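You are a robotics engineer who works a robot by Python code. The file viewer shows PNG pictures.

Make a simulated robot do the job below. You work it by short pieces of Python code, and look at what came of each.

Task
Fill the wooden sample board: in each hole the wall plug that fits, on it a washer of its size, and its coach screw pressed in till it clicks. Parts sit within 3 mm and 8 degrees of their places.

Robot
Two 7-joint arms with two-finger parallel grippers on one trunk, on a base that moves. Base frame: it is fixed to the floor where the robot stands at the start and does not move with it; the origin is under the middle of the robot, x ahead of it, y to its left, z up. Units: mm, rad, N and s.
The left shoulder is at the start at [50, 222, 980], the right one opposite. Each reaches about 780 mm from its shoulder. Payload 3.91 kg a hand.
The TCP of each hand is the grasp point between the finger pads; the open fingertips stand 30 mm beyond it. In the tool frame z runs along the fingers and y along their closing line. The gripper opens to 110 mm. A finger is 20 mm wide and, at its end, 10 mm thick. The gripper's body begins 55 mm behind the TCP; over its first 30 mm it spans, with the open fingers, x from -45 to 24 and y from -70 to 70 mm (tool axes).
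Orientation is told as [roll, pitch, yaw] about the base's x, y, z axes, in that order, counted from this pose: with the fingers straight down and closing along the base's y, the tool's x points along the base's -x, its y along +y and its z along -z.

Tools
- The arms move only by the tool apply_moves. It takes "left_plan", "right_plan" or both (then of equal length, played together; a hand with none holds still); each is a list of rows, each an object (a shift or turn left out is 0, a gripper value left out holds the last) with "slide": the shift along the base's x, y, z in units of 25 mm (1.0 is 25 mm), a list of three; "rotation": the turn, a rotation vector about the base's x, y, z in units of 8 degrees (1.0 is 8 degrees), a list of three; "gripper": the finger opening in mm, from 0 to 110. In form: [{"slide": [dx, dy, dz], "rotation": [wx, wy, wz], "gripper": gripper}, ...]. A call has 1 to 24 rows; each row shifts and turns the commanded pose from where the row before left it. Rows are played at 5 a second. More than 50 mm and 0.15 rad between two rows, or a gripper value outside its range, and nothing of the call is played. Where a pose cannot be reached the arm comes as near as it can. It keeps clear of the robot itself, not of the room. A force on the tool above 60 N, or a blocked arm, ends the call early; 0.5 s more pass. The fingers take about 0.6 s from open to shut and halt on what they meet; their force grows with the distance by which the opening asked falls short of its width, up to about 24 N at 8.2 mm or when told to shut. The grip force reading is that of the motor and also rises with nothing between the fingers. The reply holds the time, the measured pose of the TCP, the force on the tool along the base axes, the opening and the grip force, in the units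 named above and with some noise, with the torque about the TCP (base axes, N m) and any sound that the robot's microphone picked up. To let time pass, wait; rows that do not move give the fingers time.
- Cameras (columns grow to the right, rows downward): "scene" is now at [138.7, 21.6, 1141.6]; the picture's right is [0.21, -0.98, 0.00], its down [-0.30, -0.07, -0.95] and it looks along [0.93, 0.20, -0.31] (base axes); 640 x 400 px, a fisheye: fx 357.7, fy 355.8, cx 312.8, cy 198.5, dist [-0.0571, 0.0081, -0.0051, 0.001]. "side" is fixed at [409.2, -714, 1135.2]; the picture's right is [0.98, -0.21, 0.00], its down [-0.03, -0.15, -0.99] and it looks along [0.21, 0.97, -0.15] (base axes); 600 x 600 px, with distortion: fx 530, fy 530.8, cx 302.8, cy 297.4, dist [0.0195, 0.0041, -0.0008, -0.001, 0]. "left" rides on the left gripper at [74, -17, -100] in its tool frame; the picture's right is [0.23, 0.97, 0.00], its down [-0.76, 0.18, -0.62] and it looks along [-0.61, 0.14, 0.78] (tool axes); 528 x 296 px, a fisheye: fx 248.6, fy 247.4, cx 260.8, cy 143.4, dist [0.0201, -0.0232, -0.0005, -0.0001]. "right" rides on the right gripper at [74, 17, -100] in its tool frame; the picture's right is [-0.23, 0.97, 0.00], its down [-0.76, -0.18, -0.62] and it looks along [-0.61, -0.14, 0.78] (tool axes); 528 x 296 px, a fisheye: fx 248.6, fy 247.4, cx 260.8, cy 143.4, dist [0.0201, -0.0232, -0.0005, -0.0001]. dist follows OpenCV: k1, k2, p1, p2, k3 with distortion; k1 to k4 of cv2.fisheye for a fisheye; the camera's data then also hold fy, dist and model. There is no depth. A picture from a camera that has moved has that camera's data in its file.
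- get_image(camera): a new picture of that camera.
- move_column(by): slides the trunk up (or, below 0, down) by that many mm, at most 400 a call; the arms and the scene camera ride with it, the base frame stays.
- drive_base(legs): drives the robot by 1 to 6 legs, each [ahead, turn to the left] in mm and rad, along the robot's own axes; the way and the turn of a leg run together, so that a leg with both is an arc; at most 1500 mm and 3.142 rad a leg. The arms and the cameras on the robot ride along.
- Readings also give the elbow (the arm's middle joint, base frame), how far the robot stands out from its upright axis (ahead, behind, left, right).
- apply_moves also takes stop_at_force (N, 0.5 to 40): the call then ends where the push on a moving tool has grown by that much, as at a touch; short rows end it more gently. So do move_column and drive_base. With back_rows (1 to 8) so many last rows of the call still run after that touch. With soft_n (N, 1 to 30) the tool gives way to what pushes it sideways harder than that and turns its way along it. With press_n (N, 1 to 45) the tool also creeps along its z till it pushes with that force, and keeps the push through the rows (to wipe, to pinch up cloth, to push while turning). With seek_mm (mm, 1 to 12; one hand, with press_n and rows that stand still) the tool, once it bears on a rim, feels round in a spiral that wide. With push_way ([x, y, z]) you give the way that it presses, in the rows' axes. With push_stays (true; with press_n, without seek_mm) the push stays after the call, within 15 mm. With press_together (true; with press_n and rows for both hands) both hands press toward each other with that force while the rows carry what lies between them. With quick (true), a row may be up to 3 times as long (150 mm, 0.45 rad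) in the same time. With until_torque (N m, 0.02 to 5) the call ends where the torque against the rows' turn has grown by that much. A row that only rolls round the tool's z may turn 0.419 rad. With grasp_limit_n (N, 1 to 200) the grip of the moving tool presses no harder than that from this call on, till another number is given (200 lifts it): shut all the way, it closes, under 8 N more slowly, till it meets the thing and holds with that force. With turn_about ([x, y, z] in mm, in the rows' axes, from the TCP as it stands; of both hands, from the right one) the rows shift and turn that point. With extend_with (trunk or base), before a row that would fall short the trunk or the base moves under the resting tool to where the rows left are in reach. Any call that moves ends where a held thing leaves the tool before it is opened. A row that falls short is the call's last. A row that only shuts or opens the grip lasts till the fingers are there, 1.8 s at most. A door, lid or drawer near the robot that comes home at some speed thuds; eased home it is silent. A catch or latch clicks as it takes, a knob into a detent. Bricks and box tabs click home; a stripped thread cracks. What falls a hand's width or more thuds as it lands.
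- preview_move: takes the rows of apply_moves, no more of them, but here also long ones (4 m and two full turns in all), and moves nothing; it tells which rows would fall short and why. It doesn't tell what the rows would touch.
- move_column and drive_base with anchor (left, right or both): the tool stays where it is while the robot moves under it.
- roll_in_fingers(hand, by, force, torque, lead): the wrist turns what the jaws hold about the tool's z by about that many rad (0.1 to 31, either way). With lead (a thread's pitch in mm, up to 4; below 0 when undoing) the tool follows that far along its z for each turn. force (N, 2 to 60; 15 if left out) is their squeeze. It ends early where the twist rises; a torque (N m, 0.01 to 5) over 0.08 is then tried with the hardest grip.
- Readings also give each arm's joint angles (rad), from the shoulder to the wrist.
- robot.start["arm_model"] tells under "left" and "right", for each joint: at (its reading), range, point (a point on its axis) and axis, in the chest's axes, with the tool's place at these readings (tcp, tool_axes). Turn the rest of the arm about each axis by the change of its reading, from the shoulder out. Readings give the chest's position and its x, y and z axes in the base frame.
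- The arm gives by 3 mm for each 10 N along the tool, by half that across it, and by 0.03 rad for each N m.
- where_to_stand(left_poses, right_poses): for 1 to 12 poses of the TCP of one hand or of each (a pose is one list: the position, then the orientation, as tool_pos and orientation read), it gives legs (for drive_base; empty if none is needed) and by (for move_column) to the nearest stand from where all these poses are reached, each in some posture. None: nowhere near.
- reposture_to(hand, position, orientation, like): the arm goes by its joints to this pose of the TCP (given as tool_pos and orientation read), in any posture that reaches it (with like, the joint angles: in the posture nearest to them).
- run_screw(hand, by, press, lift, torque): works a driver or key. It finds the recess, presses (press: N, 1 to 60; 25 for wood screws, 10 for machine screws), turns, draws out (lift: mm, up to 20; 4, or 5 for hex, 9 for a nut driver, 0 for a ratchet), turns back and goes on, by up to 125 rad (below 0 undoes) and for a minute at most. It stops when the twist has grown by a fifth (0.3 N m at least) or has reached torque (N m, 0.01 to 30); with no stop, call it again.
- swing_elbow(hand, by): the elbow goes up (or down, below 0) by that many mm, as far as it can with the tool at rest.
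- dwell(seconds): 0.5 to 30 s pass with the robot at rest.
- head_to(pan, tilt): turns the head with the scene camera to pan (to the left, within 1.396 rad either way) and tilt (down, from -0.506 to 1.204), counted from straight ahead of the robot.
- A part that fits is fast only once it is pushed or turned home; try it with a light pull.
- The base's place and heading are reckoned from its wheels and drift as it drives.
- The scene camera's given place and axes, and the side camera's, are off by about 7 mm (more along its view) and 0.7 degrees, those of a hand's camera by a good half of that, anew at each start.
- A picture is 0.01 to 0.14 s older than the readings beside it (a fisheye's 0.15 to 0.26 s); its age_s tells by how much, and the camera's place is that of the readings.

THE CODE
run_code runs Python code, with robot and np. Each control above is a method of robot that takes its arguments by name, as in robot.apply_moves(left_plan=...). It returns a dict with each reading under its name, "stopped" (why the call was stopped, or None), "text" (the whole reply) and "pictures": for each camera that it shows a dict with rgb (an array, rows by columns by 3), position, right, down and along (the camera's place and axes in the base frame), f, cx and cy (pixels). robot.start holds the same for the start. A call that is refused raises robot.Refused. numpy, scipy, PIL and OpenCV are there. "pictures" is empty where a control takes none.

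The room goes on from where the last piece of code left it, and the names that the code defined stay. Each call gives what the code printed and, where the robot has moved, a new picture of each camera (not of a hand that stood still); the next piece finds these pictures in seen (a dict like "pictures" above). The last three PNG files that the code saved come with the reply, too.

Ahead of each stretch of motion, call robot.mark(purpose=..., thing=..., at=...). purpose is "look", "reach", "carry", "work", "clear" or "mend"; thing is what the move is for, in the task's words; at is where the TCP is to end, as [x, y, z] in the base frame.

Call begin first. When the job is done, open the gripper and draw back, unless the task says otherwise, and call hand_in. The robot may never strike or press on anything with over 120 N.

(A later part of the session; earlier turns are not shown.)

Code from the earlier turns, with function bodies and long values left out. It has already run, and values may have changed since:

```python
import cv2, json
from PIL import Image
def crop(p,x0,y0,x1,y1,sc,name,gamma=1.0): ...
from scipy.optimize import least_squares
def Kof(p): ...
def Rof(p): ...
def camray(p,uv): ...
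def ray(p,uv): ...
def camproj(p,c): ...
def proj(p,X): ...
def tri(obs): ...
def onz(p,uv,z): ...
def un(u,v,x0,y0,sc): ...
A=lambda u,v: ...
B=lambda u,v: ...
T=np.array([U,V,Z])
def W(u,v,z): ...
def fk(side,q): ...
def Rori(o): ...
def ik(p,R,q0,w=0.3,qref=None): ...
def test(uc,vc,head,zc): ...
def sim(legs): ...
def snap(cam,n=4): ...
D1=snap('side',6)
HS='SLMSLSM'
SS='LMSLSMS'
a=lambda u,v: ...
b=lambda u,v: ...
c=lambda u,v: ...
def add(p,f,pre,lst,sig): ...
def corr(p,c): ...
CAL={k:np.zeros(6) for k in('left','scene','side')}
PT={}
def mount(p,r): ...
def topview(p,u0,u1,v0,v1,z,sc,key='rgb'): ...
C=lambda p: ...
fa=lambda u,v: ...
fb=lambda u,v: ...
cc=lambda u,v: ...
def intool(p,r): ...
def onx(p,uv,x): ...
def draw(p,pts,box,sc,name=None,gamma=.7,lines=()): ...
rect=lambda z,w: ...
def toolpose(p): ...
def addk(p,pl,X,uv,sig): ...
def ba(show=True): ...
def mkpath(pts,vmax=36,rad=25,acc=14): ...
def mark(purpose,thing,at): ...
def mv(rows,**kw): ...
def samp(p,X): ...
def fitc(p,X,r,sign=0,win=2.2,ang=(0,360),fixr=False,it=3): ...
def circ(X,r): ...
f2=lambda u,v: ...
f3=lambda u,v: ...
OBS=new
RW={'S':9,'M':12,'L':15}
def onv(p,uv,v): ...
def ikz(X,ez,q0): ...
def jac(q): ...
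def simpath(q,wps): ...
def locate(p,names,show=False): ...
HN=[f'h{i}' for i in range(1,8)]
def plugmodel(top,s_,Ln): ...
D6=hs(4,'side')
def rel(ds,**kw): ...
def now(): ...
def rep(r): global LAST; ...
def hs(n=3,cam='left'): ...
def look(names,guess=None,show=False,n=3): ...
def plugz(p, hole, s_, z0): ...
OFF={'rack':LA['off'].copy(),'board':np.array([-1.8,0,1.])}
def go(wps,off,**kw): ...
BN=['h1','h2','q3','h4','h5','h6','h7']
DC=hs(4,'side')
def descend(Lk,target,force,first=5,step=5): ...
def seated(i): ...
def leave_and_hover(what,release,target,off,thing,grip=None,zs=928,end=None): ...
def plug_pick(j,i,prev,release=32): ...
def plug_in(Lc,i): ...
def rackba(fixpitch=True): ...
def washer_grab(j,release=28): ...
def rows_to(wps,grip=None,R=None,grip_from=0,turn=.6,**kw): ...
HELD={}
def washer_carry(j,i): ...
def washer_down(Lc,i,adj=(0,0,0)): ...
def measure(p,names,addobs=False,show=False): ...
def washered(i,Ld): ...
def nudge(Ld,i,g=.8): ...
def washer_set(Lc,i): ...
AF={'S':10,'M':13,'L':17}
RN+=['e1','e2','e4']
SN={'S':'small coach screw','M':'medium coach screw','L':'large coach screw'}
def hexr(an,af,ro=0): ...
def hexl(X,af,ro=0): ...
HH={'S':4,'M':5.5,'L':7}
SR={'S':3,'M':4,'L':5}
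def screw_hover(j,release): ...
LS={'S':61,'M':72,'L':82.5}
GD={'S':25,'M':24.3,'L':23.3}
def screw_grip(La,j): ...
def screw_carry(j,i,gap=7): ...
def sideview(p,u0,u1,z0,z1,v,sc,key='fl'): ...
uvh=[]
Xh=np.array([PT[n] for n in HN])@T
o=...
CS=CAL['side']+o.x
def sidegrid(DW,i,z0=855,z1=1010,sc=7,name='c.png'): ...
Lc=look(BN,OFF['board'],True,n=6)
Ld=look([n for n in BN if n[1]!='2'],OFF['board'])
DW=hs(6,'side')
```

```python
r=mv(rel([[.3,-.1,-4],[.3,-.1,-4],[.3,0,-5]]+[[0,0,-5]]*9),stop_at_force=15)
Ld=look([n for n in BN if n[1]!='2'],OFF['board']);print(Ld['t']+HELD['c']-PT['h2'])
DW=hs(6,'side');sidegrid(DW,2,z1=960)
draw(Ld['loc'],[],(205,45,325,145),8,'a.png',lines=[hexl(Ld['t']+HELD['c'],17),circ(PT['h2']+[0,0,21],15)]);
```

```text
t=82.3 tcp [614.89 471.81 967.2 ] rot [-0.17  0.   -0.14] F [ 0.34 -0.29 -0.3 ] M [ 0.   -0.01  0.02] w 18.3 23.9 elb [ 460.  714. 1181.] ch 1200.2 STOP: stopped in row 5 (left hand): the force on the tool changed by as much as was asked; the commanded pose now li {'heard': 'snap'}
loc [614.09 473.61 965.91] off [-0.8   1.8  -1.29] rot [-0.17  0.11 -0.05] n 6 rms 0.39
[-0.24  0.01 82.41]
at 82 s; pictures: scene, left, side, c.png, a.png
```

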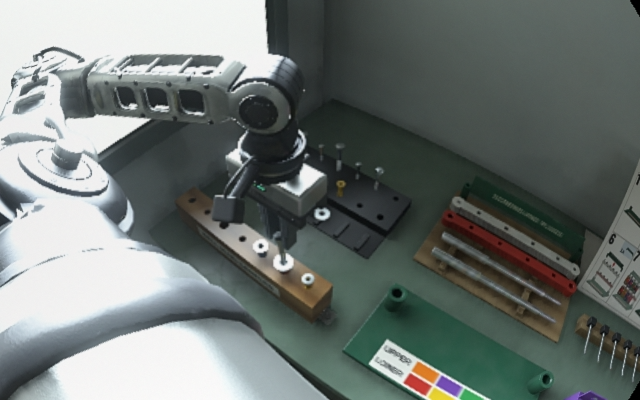

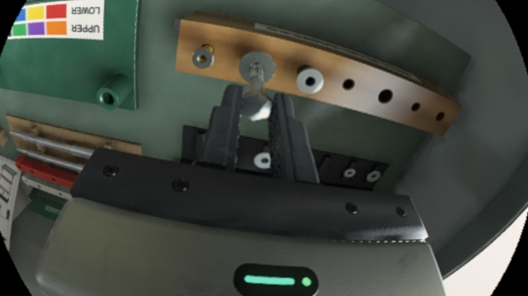

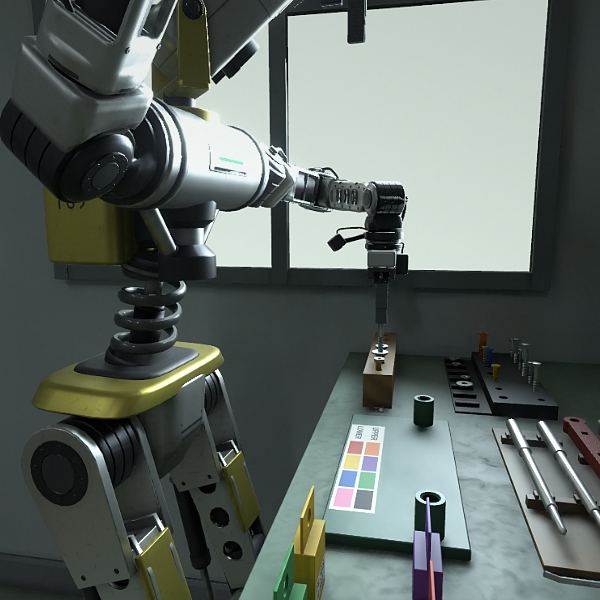

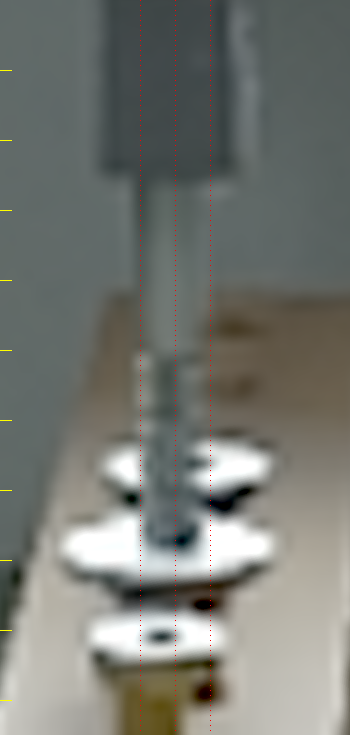

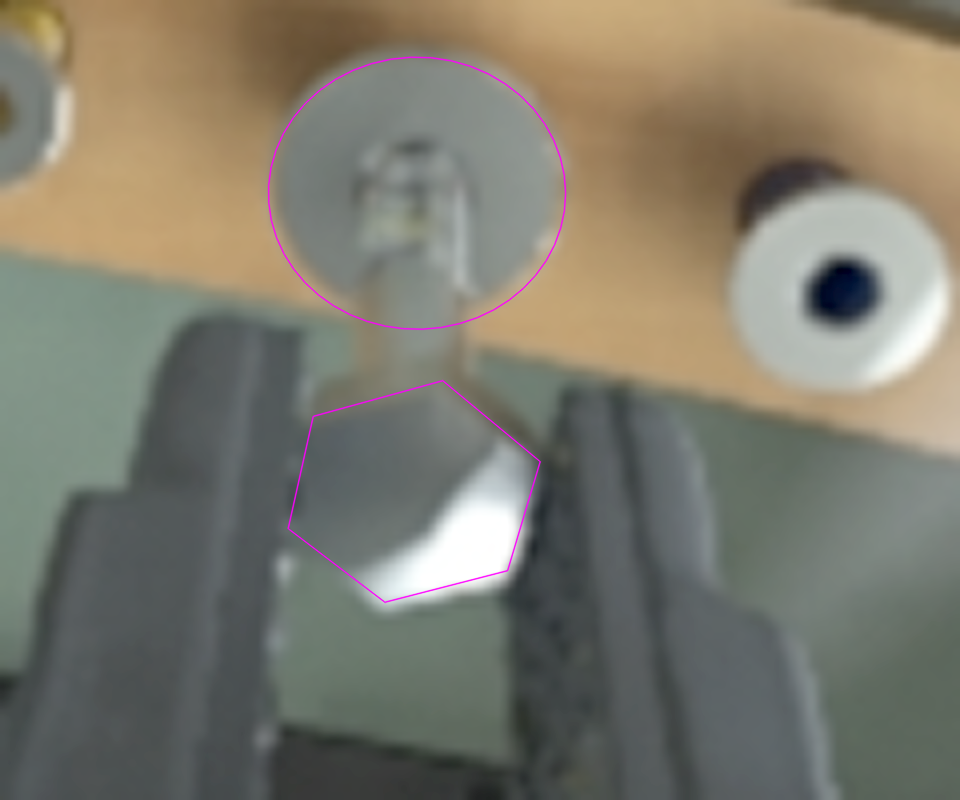

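```python
r=mv(rel([[0,0,1.5],[0,0,1.5]])+[{},{}],stop_at_force=4)
Le=look([n for n in BN if n[1]!='2'],OFF['board']);print(Le['t']+HELD['c']-PT['h2'])
DW2=hs(6,'side');Image.fromarray(np.hstack([sidegrid(DW,2,z1=960,name=None),sidegrid(DW2,2,z1=960,name=None)])).save('c.png')
draw(Le['loc'],[],(205,45,325,145),8,'a.png',lines=[hexl(Le['t']+HELD['c'],17),circ(PT['h2']+[0,0,21],15)]);
```

```text
t=83.3 tcp [616.11 472.02 970.9 ] rot [-0.17 -0.06 -0.14] F [ 1.18 -0.46 -1.1 ] M [-0.01  0.01 -0.03] w 18.3 24.1 elb [ 459.  716. 1183.] ch 1200.4   {'left_mean force': [-0.09, -0.43, -0.74]}
loc [613.76 473.77 970.47] off [-2.35  1.75 -0.43] rot [-0.2   0.08  0.02] n 6 rms 0.6
[-0.56  0.17 86.97]
at 83 s; pictures: scene, left, side, c.png, a.png
```

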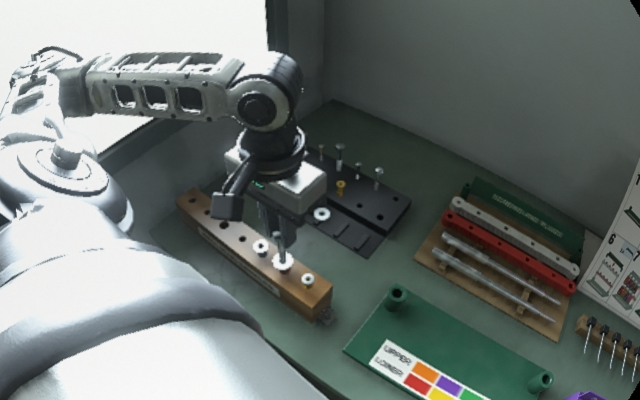

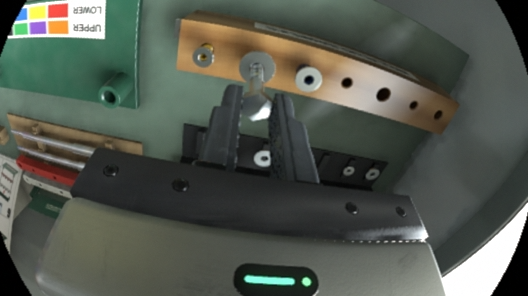

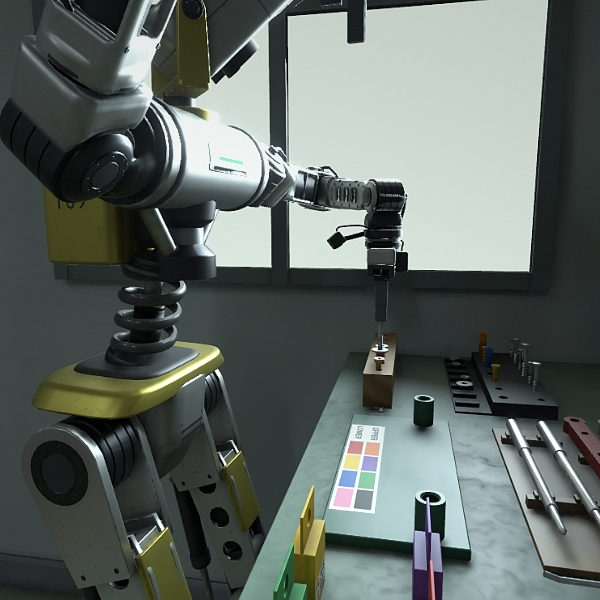

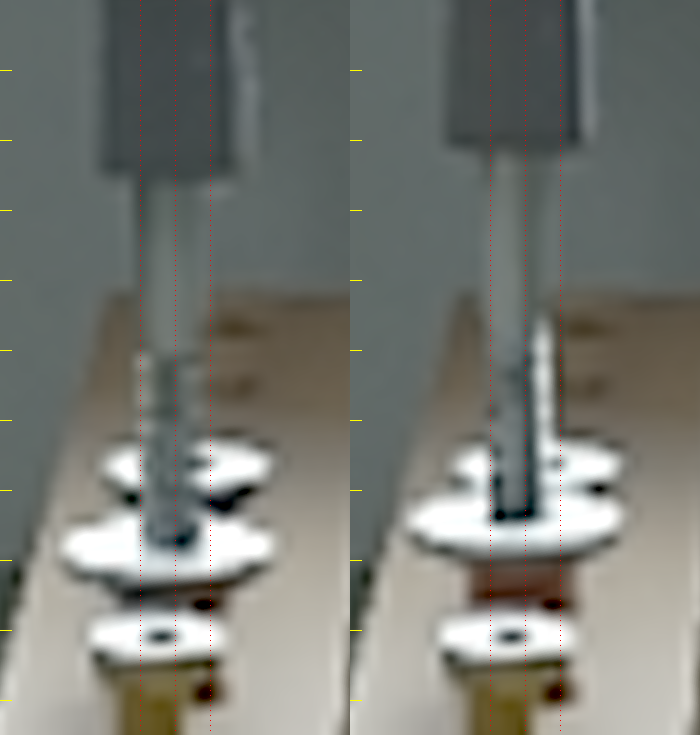

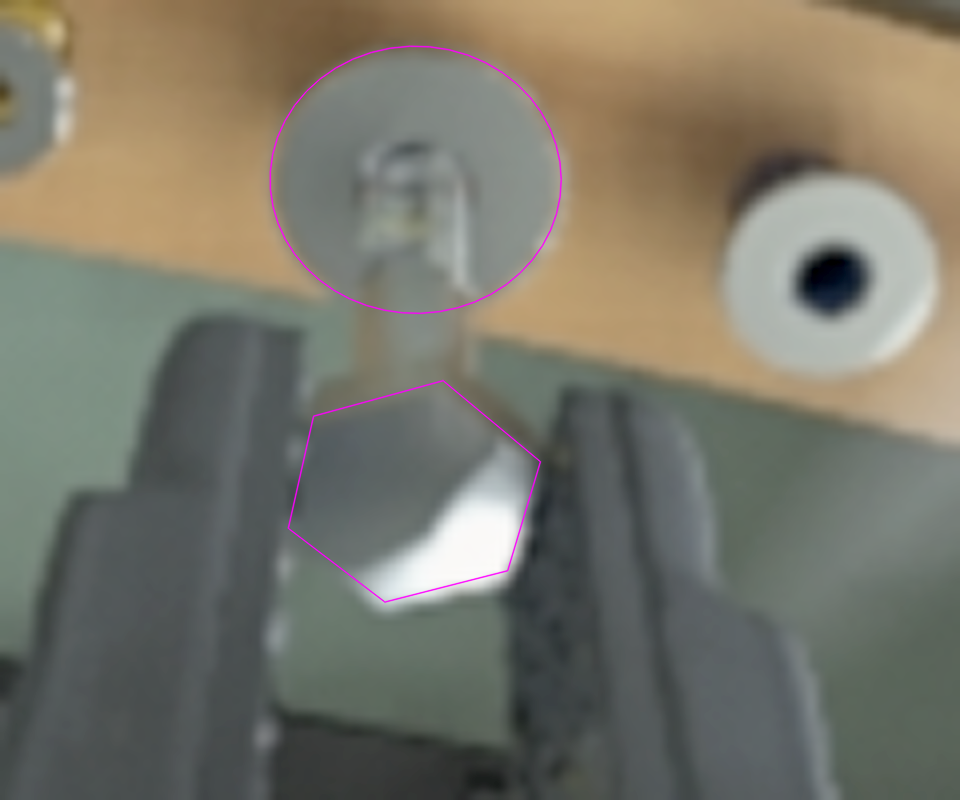

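```python
r=mv(rel([[0,0,-3]]*4),stop_at_force=12)
Le=look([n for n in BN if n[1]!='2'],OFF['board']);print(Le['t']+HELD['c']-PT['h2'])
def screwed(i): PT[f'x{i}']=PT[f'h{i}']+[-.3,0,21]
screwed(2)
def leave_and_hover(what,release,target,off,thing,grip=None,zs=928,end=None):
    t0,_=now();tg=np.array(target,float)-off;z1=max(zs,t0[2]+16)
    rows=rows_to([np.r_[t0[:2],z1],np.r_[t0[0]+55,t0[1],z1],np.r_[tg[0]-20,tg[1],max(zs,tg[2]+6)],tg],rad=25,grip=grip,grip_from=4)
    if release: mark('clear',what or 'part',t0+[0,0,16]);rows=[{'gripper':float(release)}]+rows
    mark('reach',thing,tg if end is None else end)
    return mv(rows)
La=screw_hover(3,28)
DW=hs(6,'side');sidegrid(DW,2,z1=960);
```

```text
t=84.8 tcp [617.23 471.96 965.3 ] rot [-0.29 -0.17 -0.14] F [ 0.73 -0.66  0.8 ] M [-0.06 -0.01 -0.01] w 18.3 24.7 elb [ 457.  712. 1181.] ch 1200.2 STOP: stopped in row 4 (left hand): the force on the tool changed by as much as was asked; the commanded pose now li 
loc [614.8  473.96 965.18] off [-2.43  2.   -0.12] rot [-0.2  -0.05  0.06] n 6 rms 0.53
[ 0.48  0.36 81.68]
t=87.9 tcp [885.96 513.98 905.6 ] rot [-0.23  0.17 -0.02] F [0.55 0.24 0.4 ] M [ 0.   -0.01  0.01] w 24.5 0.2 elb [ 611.  597. 1096.] ch 1200.4   
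loc [883.91 512.29 906.6 ] off [-2.05 -1.69  1.  ] rot [-0.21  0.11 -0.04] n 6 rms 0.56
p3 [825.57 513.56 854.34] [-0.06 -0.06  0.  ] 7.97 0.04 True
p5 [826.23 603.62 864.9 ] [ 0.05 -0.    0.  ] 9.13 0.05 True
p6 [826.63 648.31 855.62] [ 0.08 -0.04  0.  ] 8.04 0.1 True
p7 [826.99 693.51 875.16] [0.02 0.05 0.  ] 10.32 0.16 True
w7 [769.28 695.08 816.94] [-0.14 -0.19  0.  ] 11.97 0.17 True
e4 [825.87 558.66 824.96] [-0.01  0.26  0.  ] 8.17 0.08 True
at 88 s; pictures: scene, left, side, a.png, c.png
```

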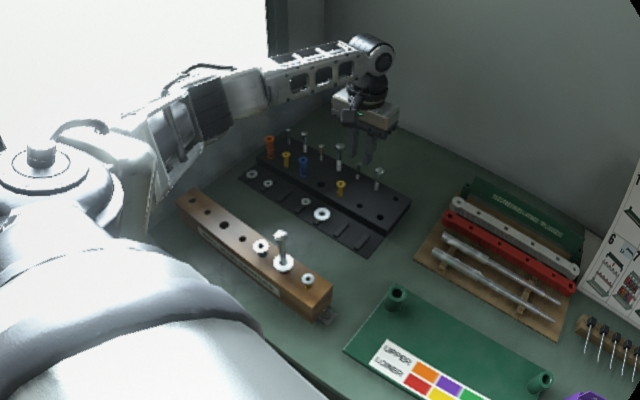

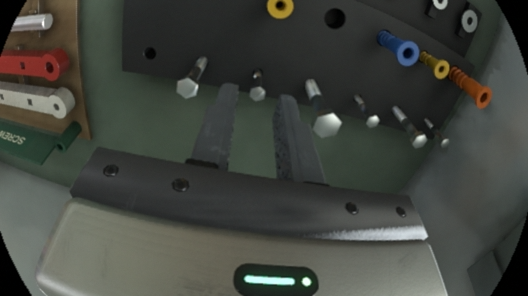

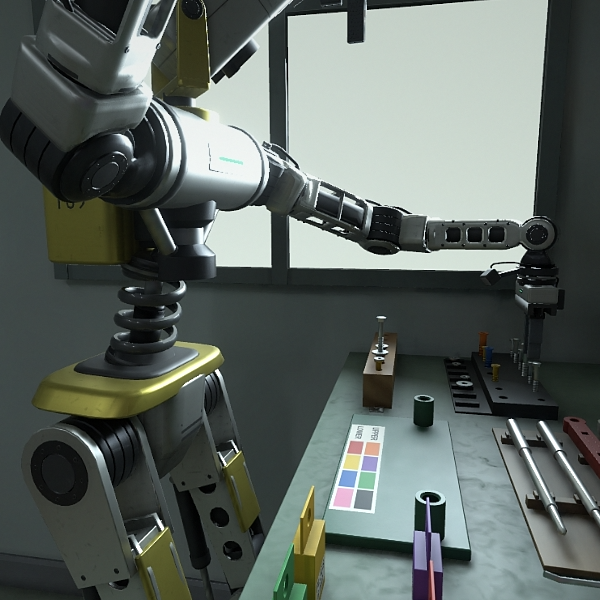

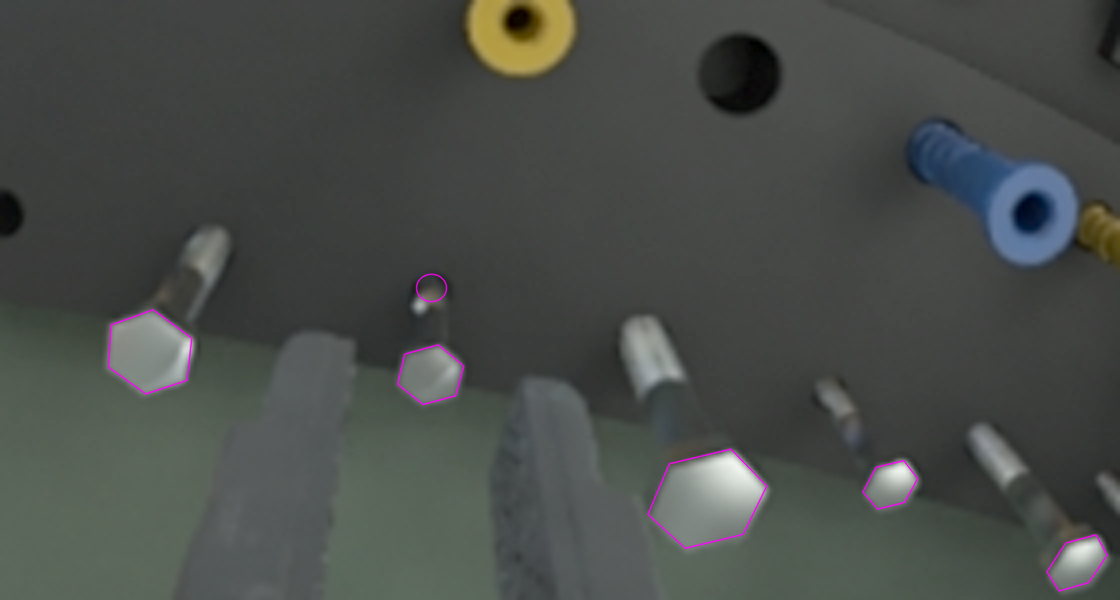

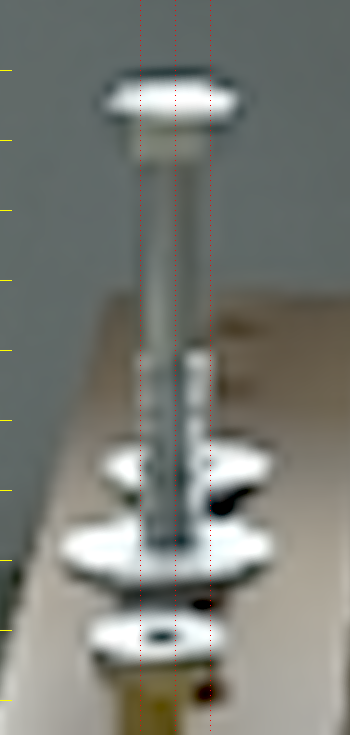

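```python
GD={'S':23.3,'M':23.3,'L':23.3}
screw_grip(La,3)
Lc=screw_carry(3,1,gap=5)
DW=hs(8,'side');sidegrid(DW,1,z0=865,z1=965,sc=10);
```

```text
t=89.2 tcp [885.1  513.71 885.8 ] rot [-0.11  0.17 -0.02] F [0.65 0.5  0.1 ] M [ 0.02 -0.02  0.01] w 10.2 24.1 elb [ 608.  595. 1093.] ch 1200.6   
loc [884.45 512.98 886.09] off [-0.65 -0.73  0.29] rot [-0.12  0.02 -0.11] n 7 rms 0.83
held [ -0.19  -0.18 -22.19]
t=92.3 tcp [614.22 428.85 971.2 ] rot [ 0.11 -0.23 -0.02] F [0.27 0.88 0.2 ] M [ 0.02 -0.01  0.  ] w 10.2 24.2 elb [ 502.  692. 1139.] ch 1200.6   
loc [614.25 430.25 970.3 ] off [ 0.03  1.4  -0.9 ] rot [-0.02 -0.18  0.08] n 6 rms 0.71
x2 [612.71 473.33 882.  ] [-0.33  0.03  0.  ] 14.78 0.19 True
x3 [613.6  518.64 882.  ] [ 0.3  -0.16  0.  ] 12.02 0.12 True
h4 [613.99 563.29 861.  ] [ 0.07 -0.01  0.  ] 5.7 0.07 True
h5 [614.35 608.47 861.  ] [0.14 0.17 0.  ] 8.14 0.08 True
h6 [614.5 653.2 861. ] [ 0.  -0.1  0. ] 5.28 0.17 True
h7 [614.54 698.39 861.  ] [-0.25  0.09  0.  ] 6.15 0.22 True
err [ 0.9   1.95 66.11]
at 92 s; pictures: scene, left, side, a.png, c.png
```

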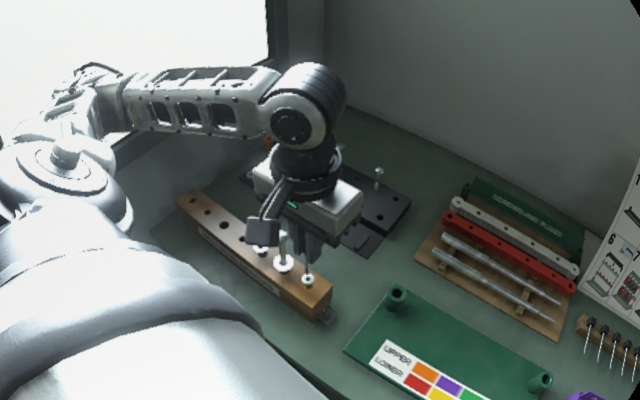

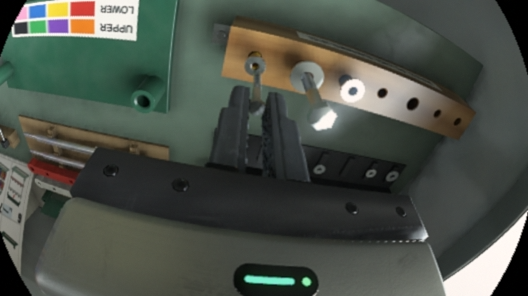

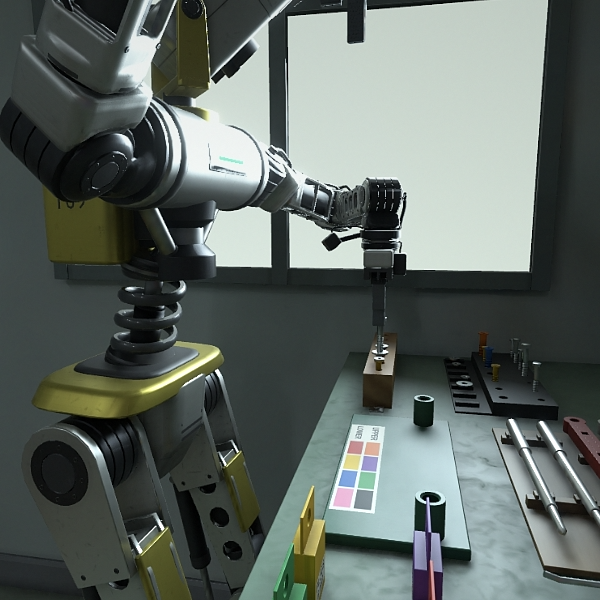

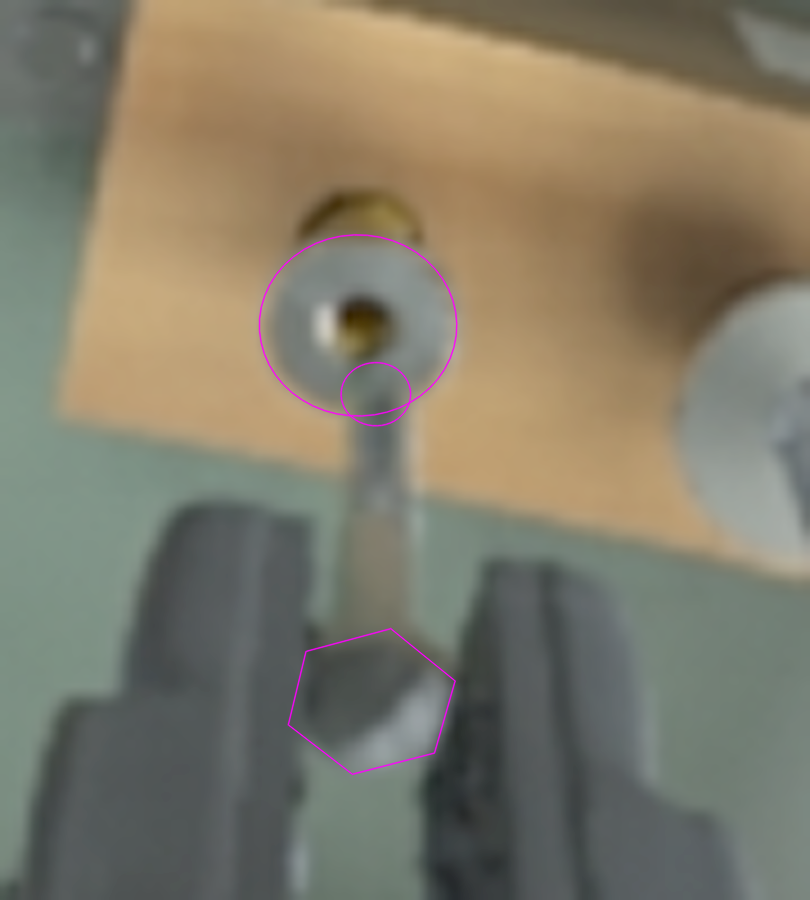

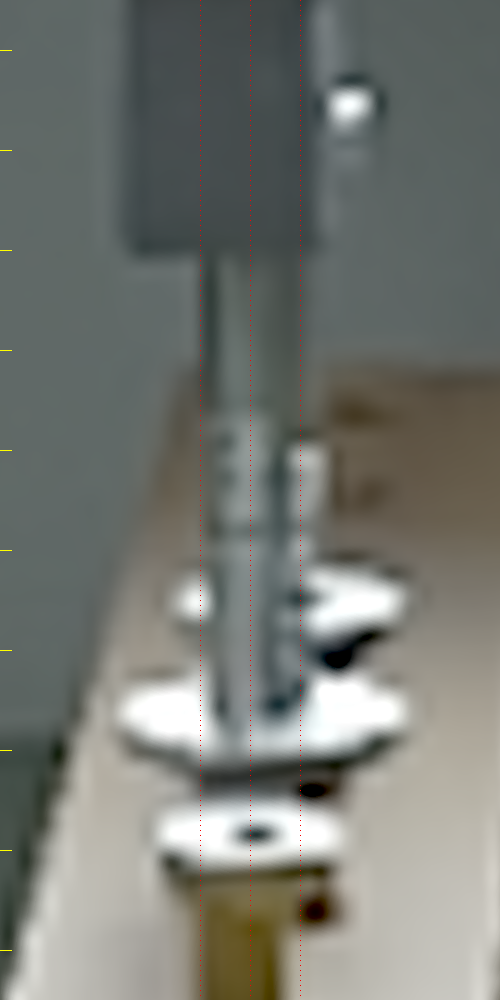

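```python
def scenegrid(i,name='b.png',z1=950,sc=12,Sx=None):
    Sx=hs(8,'scene') if Sx is None else Sx;pc=C(Sx);x=PT[f'x{i}'];z_=HS[i-1]
    X0=x+SOFF
    o=fitc(pc,X0,RW[z_],-1,3.5);X=o[0];print('scene washer',X-x,o[1:])
    d=X-T@pc['position'];d[2]=0;d/=np.linalg.norm(d);rt=np.array([d[1],-d[0],0]);print('right dir',rt)
    ss=(np.arange(40*sc)+.5)/sc-20;zs=z1-(np.arange((z1-860)*sc)+.5)/sc
    G=X*[1,1,0]+ss[None,:,None]*rt+zs[:,None,None]*np.array([0,0,1.])
    im,_=samp(pc,G);im=(255*(np.clip(im,0,255)/255.)**.8).astype(np.uint8)
    for du in(-SR[z_],0,SR[z_]): im[::6,int((20+du)*sc)]=255,0,0
    if name: Image.fromarray(im).save(name)
    return im
SOFF=np.array([4.2,-3.3,0])
scenegrid(1);
```

```text
scene washer [ 5.08 -2.57  0.  ] (np.float64(8.903339018788385), np.float64(0.1697216526725125))
right dir [ 0.63 -0.77  0.  ]
at 92 s; pictures: b.png
```

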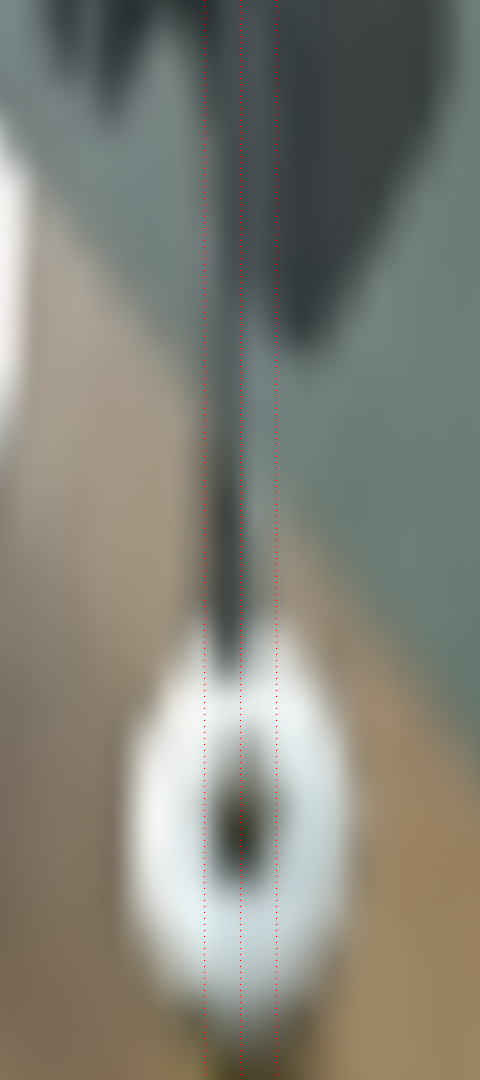

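```python
def screw_feed(i,du,dv,depth=15):
    z_=HS[i-1];mark('work',SN[z_],PT[f'h{i}']+[0,0,LS[z_]+22])
    n=int(round((depth-3)/3))
    r=mv(rel([[du*.7,dv*.7,-1.5],[du*.3,dv*.3,-1.5]]+[[0,0,-(depth-3)/n]]*n),stop_at_force=3)
    Ld=look([n for n in BN if n[1]!=str(i)],OFF['board']);hd=Ld['t']+HELD['c'];print('head',hd-PT[f'h{i}'])
    draw(Ld['loc'],[],(215,35,305,130),8,'a.png',lines=[hexl(hd,AF[z_]),circ(PT[f'h{i}']+[0,0,21],RW[z_])]);return Ld
def screw_press(Ld,i):
    z_=HS[i-1];hd=Ld['t']+HELD['c'];e=PT[f'h{i}']+[.4,0,LS[z_]-11]-hd;n=int(np.ceil(-e[2]/4))
    r=mv(rel([e*[.6,.6,1]/n]*n),stop_at_force=15)
    Le=look([n for n in BN if n[1]!=str(i)],OFF['board']);hd=Le['t']+HELD['c'];print('head',hd-PT[f'h{i}'],'HEARD',r.get('heard'))
    draw(Le['loc'],[],(215,35,305,130),8,'b.png',lines=[hexl(hd,AF[z_]),circ(PT[f'h{i}']+[0,0,21],RW[z_])]);return Le
Ld=screw_feed(1,0,-1.7)
DW=hs(6,'side');sidegrid(DW,1,z0=865,z1=945,sc=9);
```

```text
t=93.9 tcp [612.19 426.   957.5 ] rot [ 0.11 -0.23 -0.08] F [-0.3   0.19  0.1 ] M [ 0.01 -0.01  0.01] w 10.2 24.4 elb [ 500.  692. 1133.] ch 1200.6   
loc [612.06 428.64 956.65] off [-0.13  2.64 -0.85] rot [-0.1  -0.21  0.24] n 5 rms 0.77
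head [-1.17  0.04 73.46]
at 94 s; pictures: scene, left, side, a.png, c.png
```

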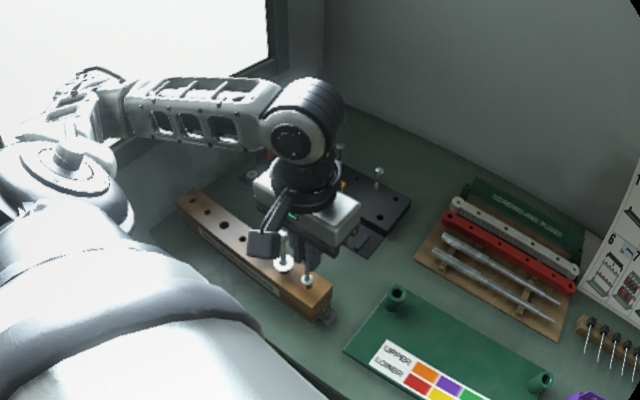

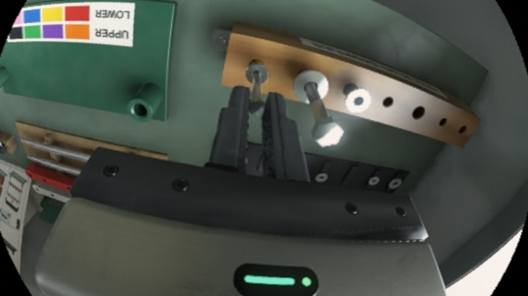

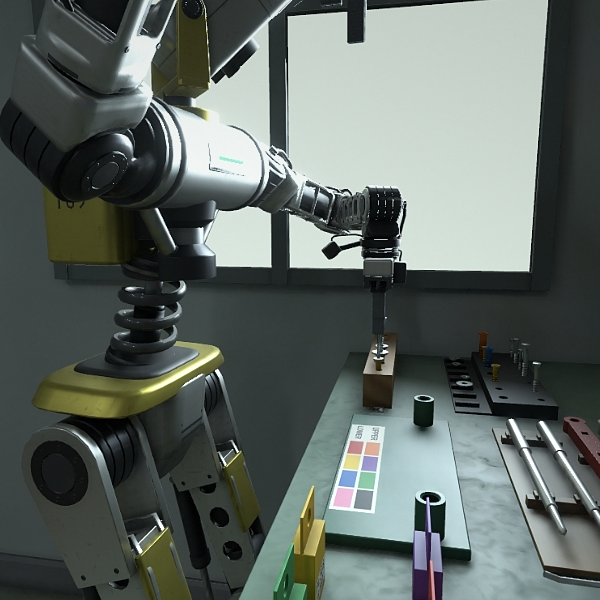

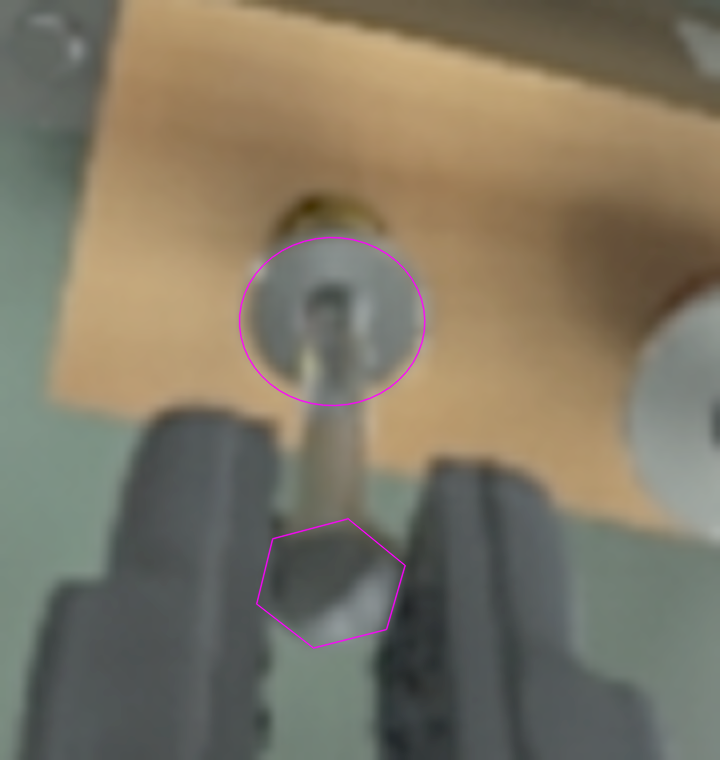

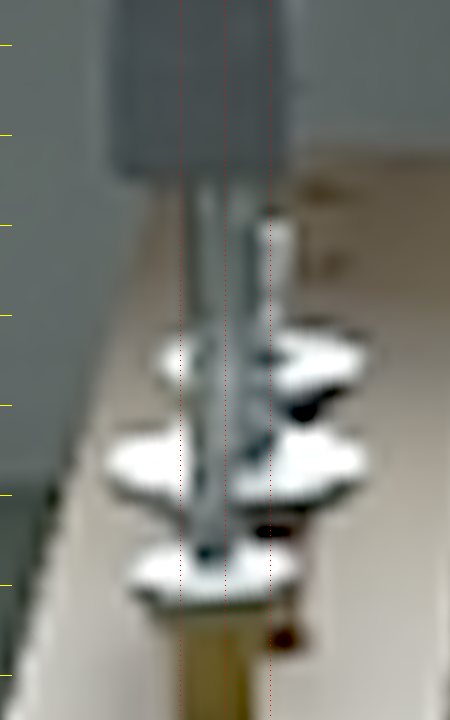

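```python
def screw_press(Ld,i):
    z_=HS[i-1];hd=Ld['t']+HELD['c'];e=PT[f'h{i}']+[.8,0,LS[z_]-11]-hd;n=int(np.ceil((-e[2]-2)/4))
    r=mv(rel([[e[0]*.7,e[1]*.7,-2]]+[[0,0,(e[2]+2)/n]]*n),stop_at_force=15)
    Le=look([n for n in BN if n[1]!=str(i)],OFF['board']);hd=Le['t']+HELD['c'];print('head',hd-PT[f'h{i}'],'HEARD',r.get('heard'))
    draw(Le['loc'],[],(215,35,305,130),8,'b.png',lines=[hexl(hd,AF[z_]),circ(PT[f'h{i}']+[0,0,21],RW[z_])]);return Le
Le=screw_press(Ld,1)
DW=hs(6,'side');sidegrid(DW,1,z0=855,z1=945,sc=9);
```

```text
t=95.7 tcp [613.72 425.25 945.8 ] rot [ 0.11 -0.11 -0.02] F [-0.66  0.26 -0.4 ] M [ 0.02 -0.   -0.02] w 10.2 23.7 elb [ 504.  689. 1126.] ch 1200.4 STOP: stopped in row 7 (left hand): the force on the tool changed by as much as was asked; the commanded pose now li {'heard': 'snap'}
loc [613.15 427.6  943.73] off [-0.58  2.35 -2.07] rot [-0.15 -0.06  0.12] n 5 rms 1.01
head [-0.09 -1.   60.54] HEARD snap
at 96 s; pictures: scene, left, side, b.png, c.png
```

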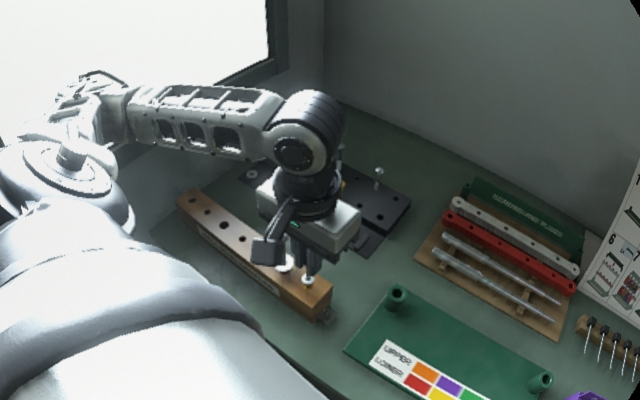

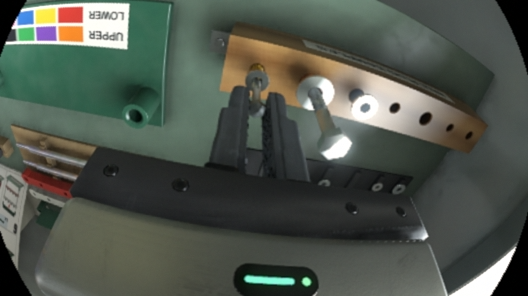

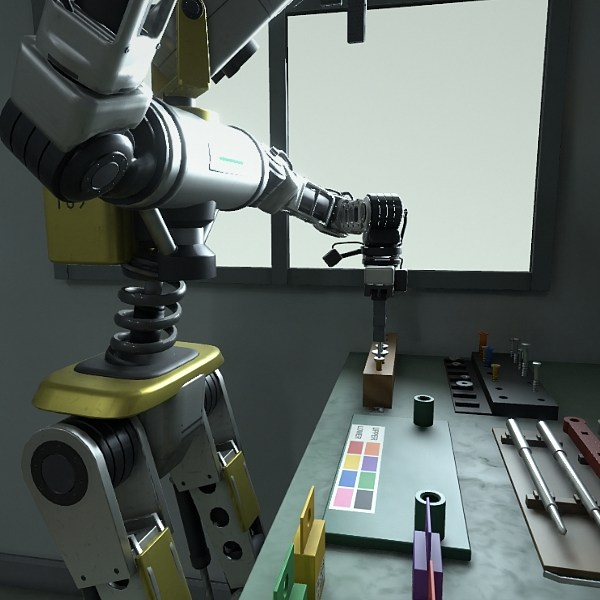

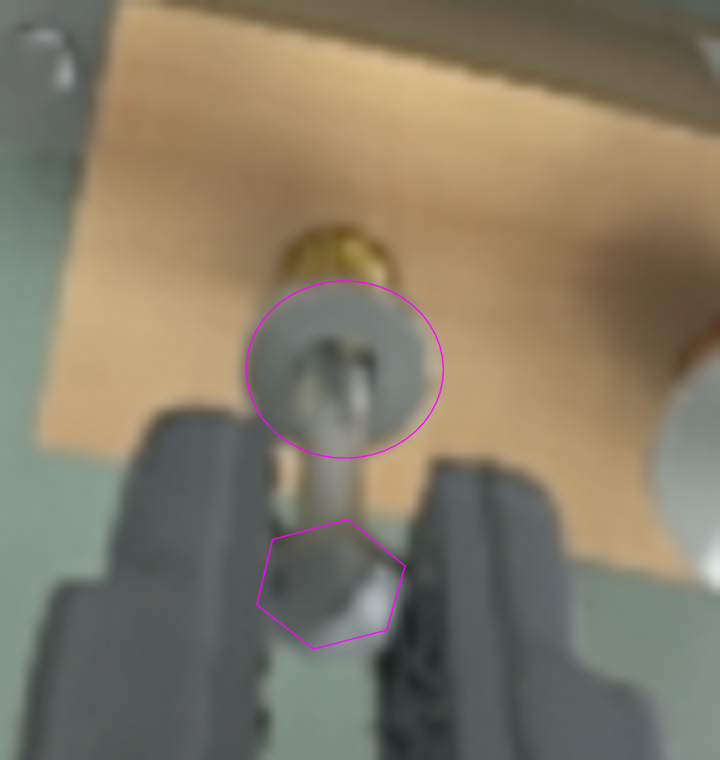

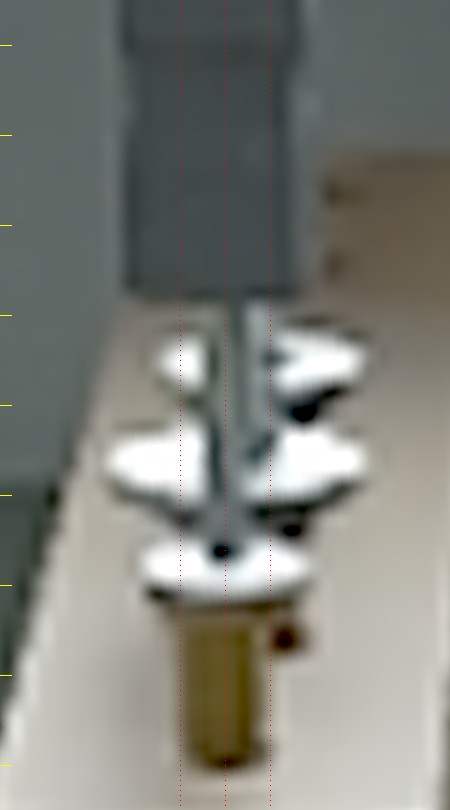

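```python
screwed(1);PT['x2'][:2]=[612.7,473.3];PT['x3'][:2]=[613.5,518.7];PT['x1'][:2]=[612.8,427.8]
La=screw_hover(2,23)
import shutil;shutil.copy('a.png','d.png')
screw_grip(La,2)
OFF['board']=np.array([-1.,1.2,-.7])
Lc=screw_carry(2,3,gap=4)
DW=hs(8,'side');sidegrid(DW,3,z0=865,z1=985,sc=8);scenegrid(3);
```

```text
t=98.7 tcp [887.67 469.33 914.1 ] rot [ 0.11  0.11 -0.14] F [ 0.91 -0.58 -0.4 ] M [0. 0. 0.] w 27.3 0.1 elb [ 622.  581. 1094.] ch 1200.6   
loc [884.3  469.71 914.77] off [-3.37  0.37  0.67] rot [ 0.15  0.11 -0.08] n 7 rms 0.78
p3 [825.51 513.53 854.34] [-0.12 -0.09  0.  ] 8.04 0.05 True
p5 [826.14 603.81 864.9 ] [-0.05  0.18  0.  ] 9.2 0.05 True
p6 [826.72 648.18 855.62] [ 0.18 -0.16  0.  ] 8.14 0.1 True
p7 [827.01 693.58 875.16] [0.04 0.12 0.  ] 10.38 0.14 True
w6 [769.9  649.57 816.76] [-0.15 -0.1   0.  ] 9.1 0.17 True
w7 [769.25 695.2  816.94] [-0.17 -0.07  0.  ] 11.99 0.12 True
e4 [826.02 558.88 824.96] [0.14 0.48 0.  ] 8.1 0.07 True
t=100.1 tcp [887.3  467.43 896.5 ] rot [ 0.11  0.11 -0.02] F [-0.34 -0.47  0.  ] M [-0.01 -0.    0.  ] w 13.7 23.8 elb [ 623.  574. 1089.] ch 1200.6   
loc [885.71 467.22 896.45] off [-1.59 -0.21 -0.05] rot [ 0.11 -0.01 -0.04] n 7 rms 0.7
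held [ -1.78   0.58 -21.75]
t=103.0 tcp [614.74 517.9  981.3 ] rot [ 0.11 -0.   -0.14] F [ 0.3  -0.19  0.3 ] M [-0.03 -0.   -0.04] w 13.7 24.5 elb [ 416.  722. 1230.] ch 1200.3   
loc [615.25 518.9  980.02] off [ 0.51  1.   -1.28] rot [-0.   -0.    0.18] n 5 rms 0.61
x1 [612.78 427.05 882.  ] [-0.02 -0.75  0.  ] 8.69 0.44 False
x2 [612.55 473.27 882.  ] [-0.15 -0.03  0.  ] 14.58 0.27 True
h4 [613.97 563.31 861.  ] [0.05 0.01 0.  ] 5.27 0.12 True
h5 [614.44 608.41 861.  ] [0.23 0.11 0.  ] 8.25 0.1 True
h6 [614.57 653.37 861.  ] [0.07 0.07 0.  ] 5.66 0.08 True
h7 [614.6  698.12 861.  ] [-0.19 -0.18  0.  ] 6.11 0.12 True
err [-0.03 -0.1  76.27]
scene washer [ 5.07 -2.56  0.  ] (np.float64(12.503206983970887), np.float64(0.38177018961209086))
right dir [ 0.79 -0.62  0.  ]
at 103 s; pictures: scene, left, side, a.png, c.png, b.png
```

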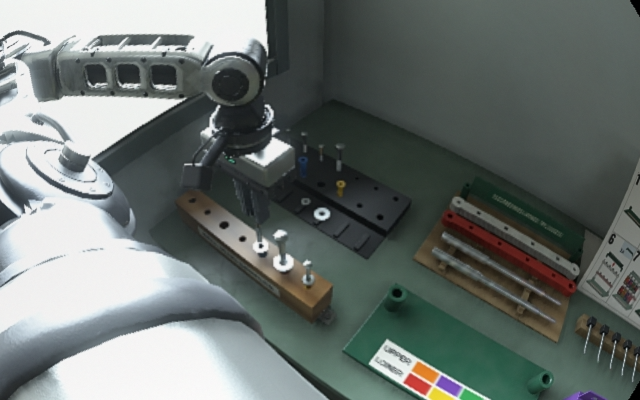

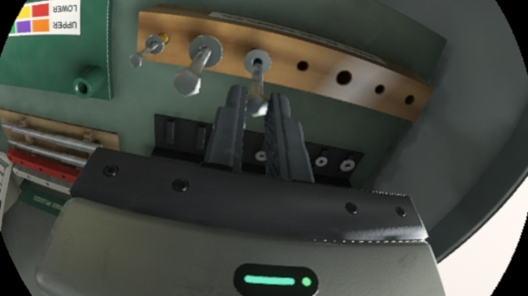

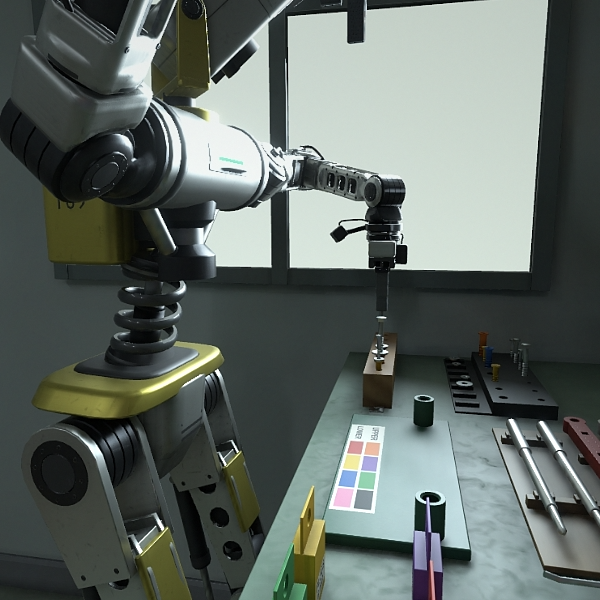

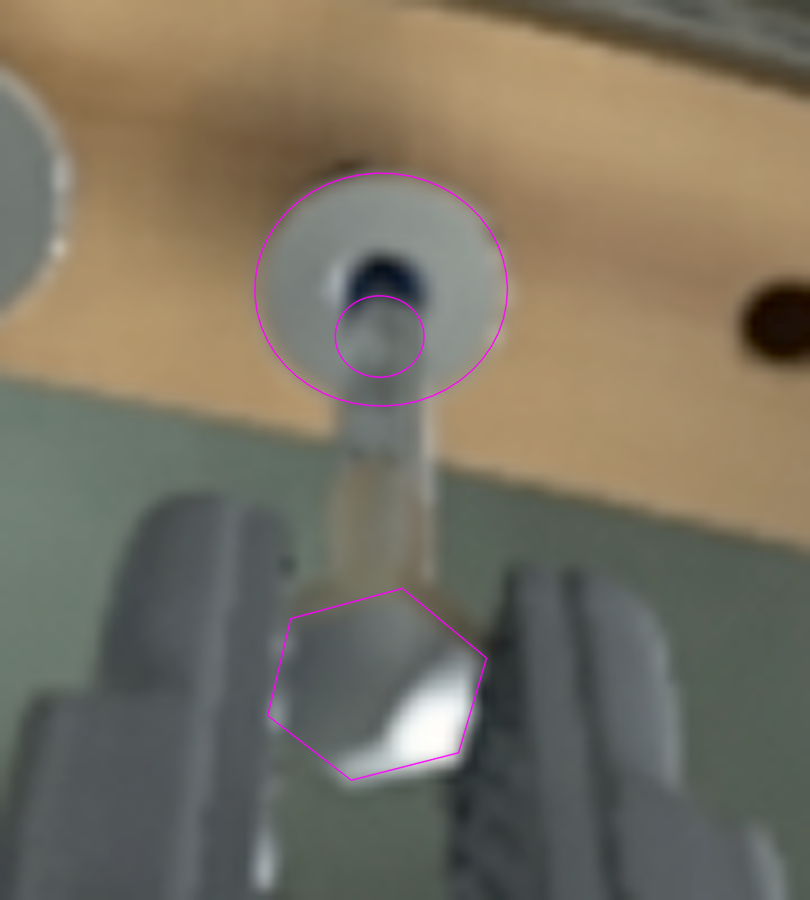

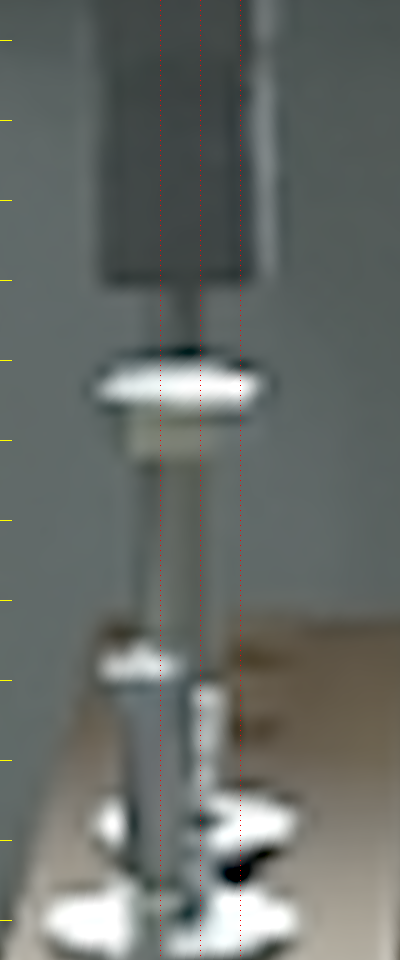

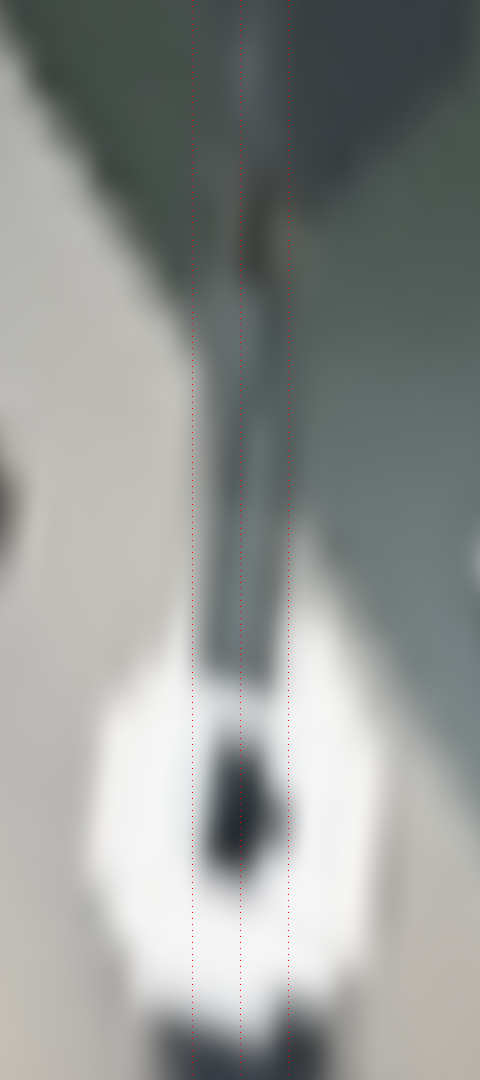

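```python
Ld=screw_feed(3,1.3,-.2,depth=14)
DW=hs(6,'side');sidegrid(DW,3,z0=865,z1=985,sc=8)
if (Ld['t']+HELD['c'])[2]-LS['M']<875: Le=screw_press(Ld,3)
```

```text
t=104.6 tcp [616.22 518.76 966.6 ] rot [ 0.11 -0.   -0.02] F [ 0.07 -0.41 -0.8 ] M [-0.03  0.01  0.  ] w 13.7 24.1 elb [ 422.  719. 1227.] ch 1200.3   
loc [614.04 518.94 967.22] off [-2.18  0.17  0.62] rot [0.   0.11 0.24] n 5 rms 0.89
head [-1.37  0.34 84.47]
t=106.5 tcp [616.64 518.29 955.9 ] rot [ 0.17 -0.06 -0.02] F [-0.29 -0.34  1.5 ] M [-0.06 -0.05 -0.03] w 13.7 23.5 elb [ 425.  721. 1221.] ch 1200.1 STOP: stopped in row 7 (left hand): the force on the tool changed by as much as was asked; the commanded pose now li {'heard': 'snap'}
loc [616.03 518.98 953.21] off [-0.61  0.69 -2.69] rot [0.24 0.05 0.24] n 6 rms 1.55
head [ 0.62  0.38 70.46] HEARD snap
at 106 s; pictures: scene, left, side, a.png, c.png, b.png
```

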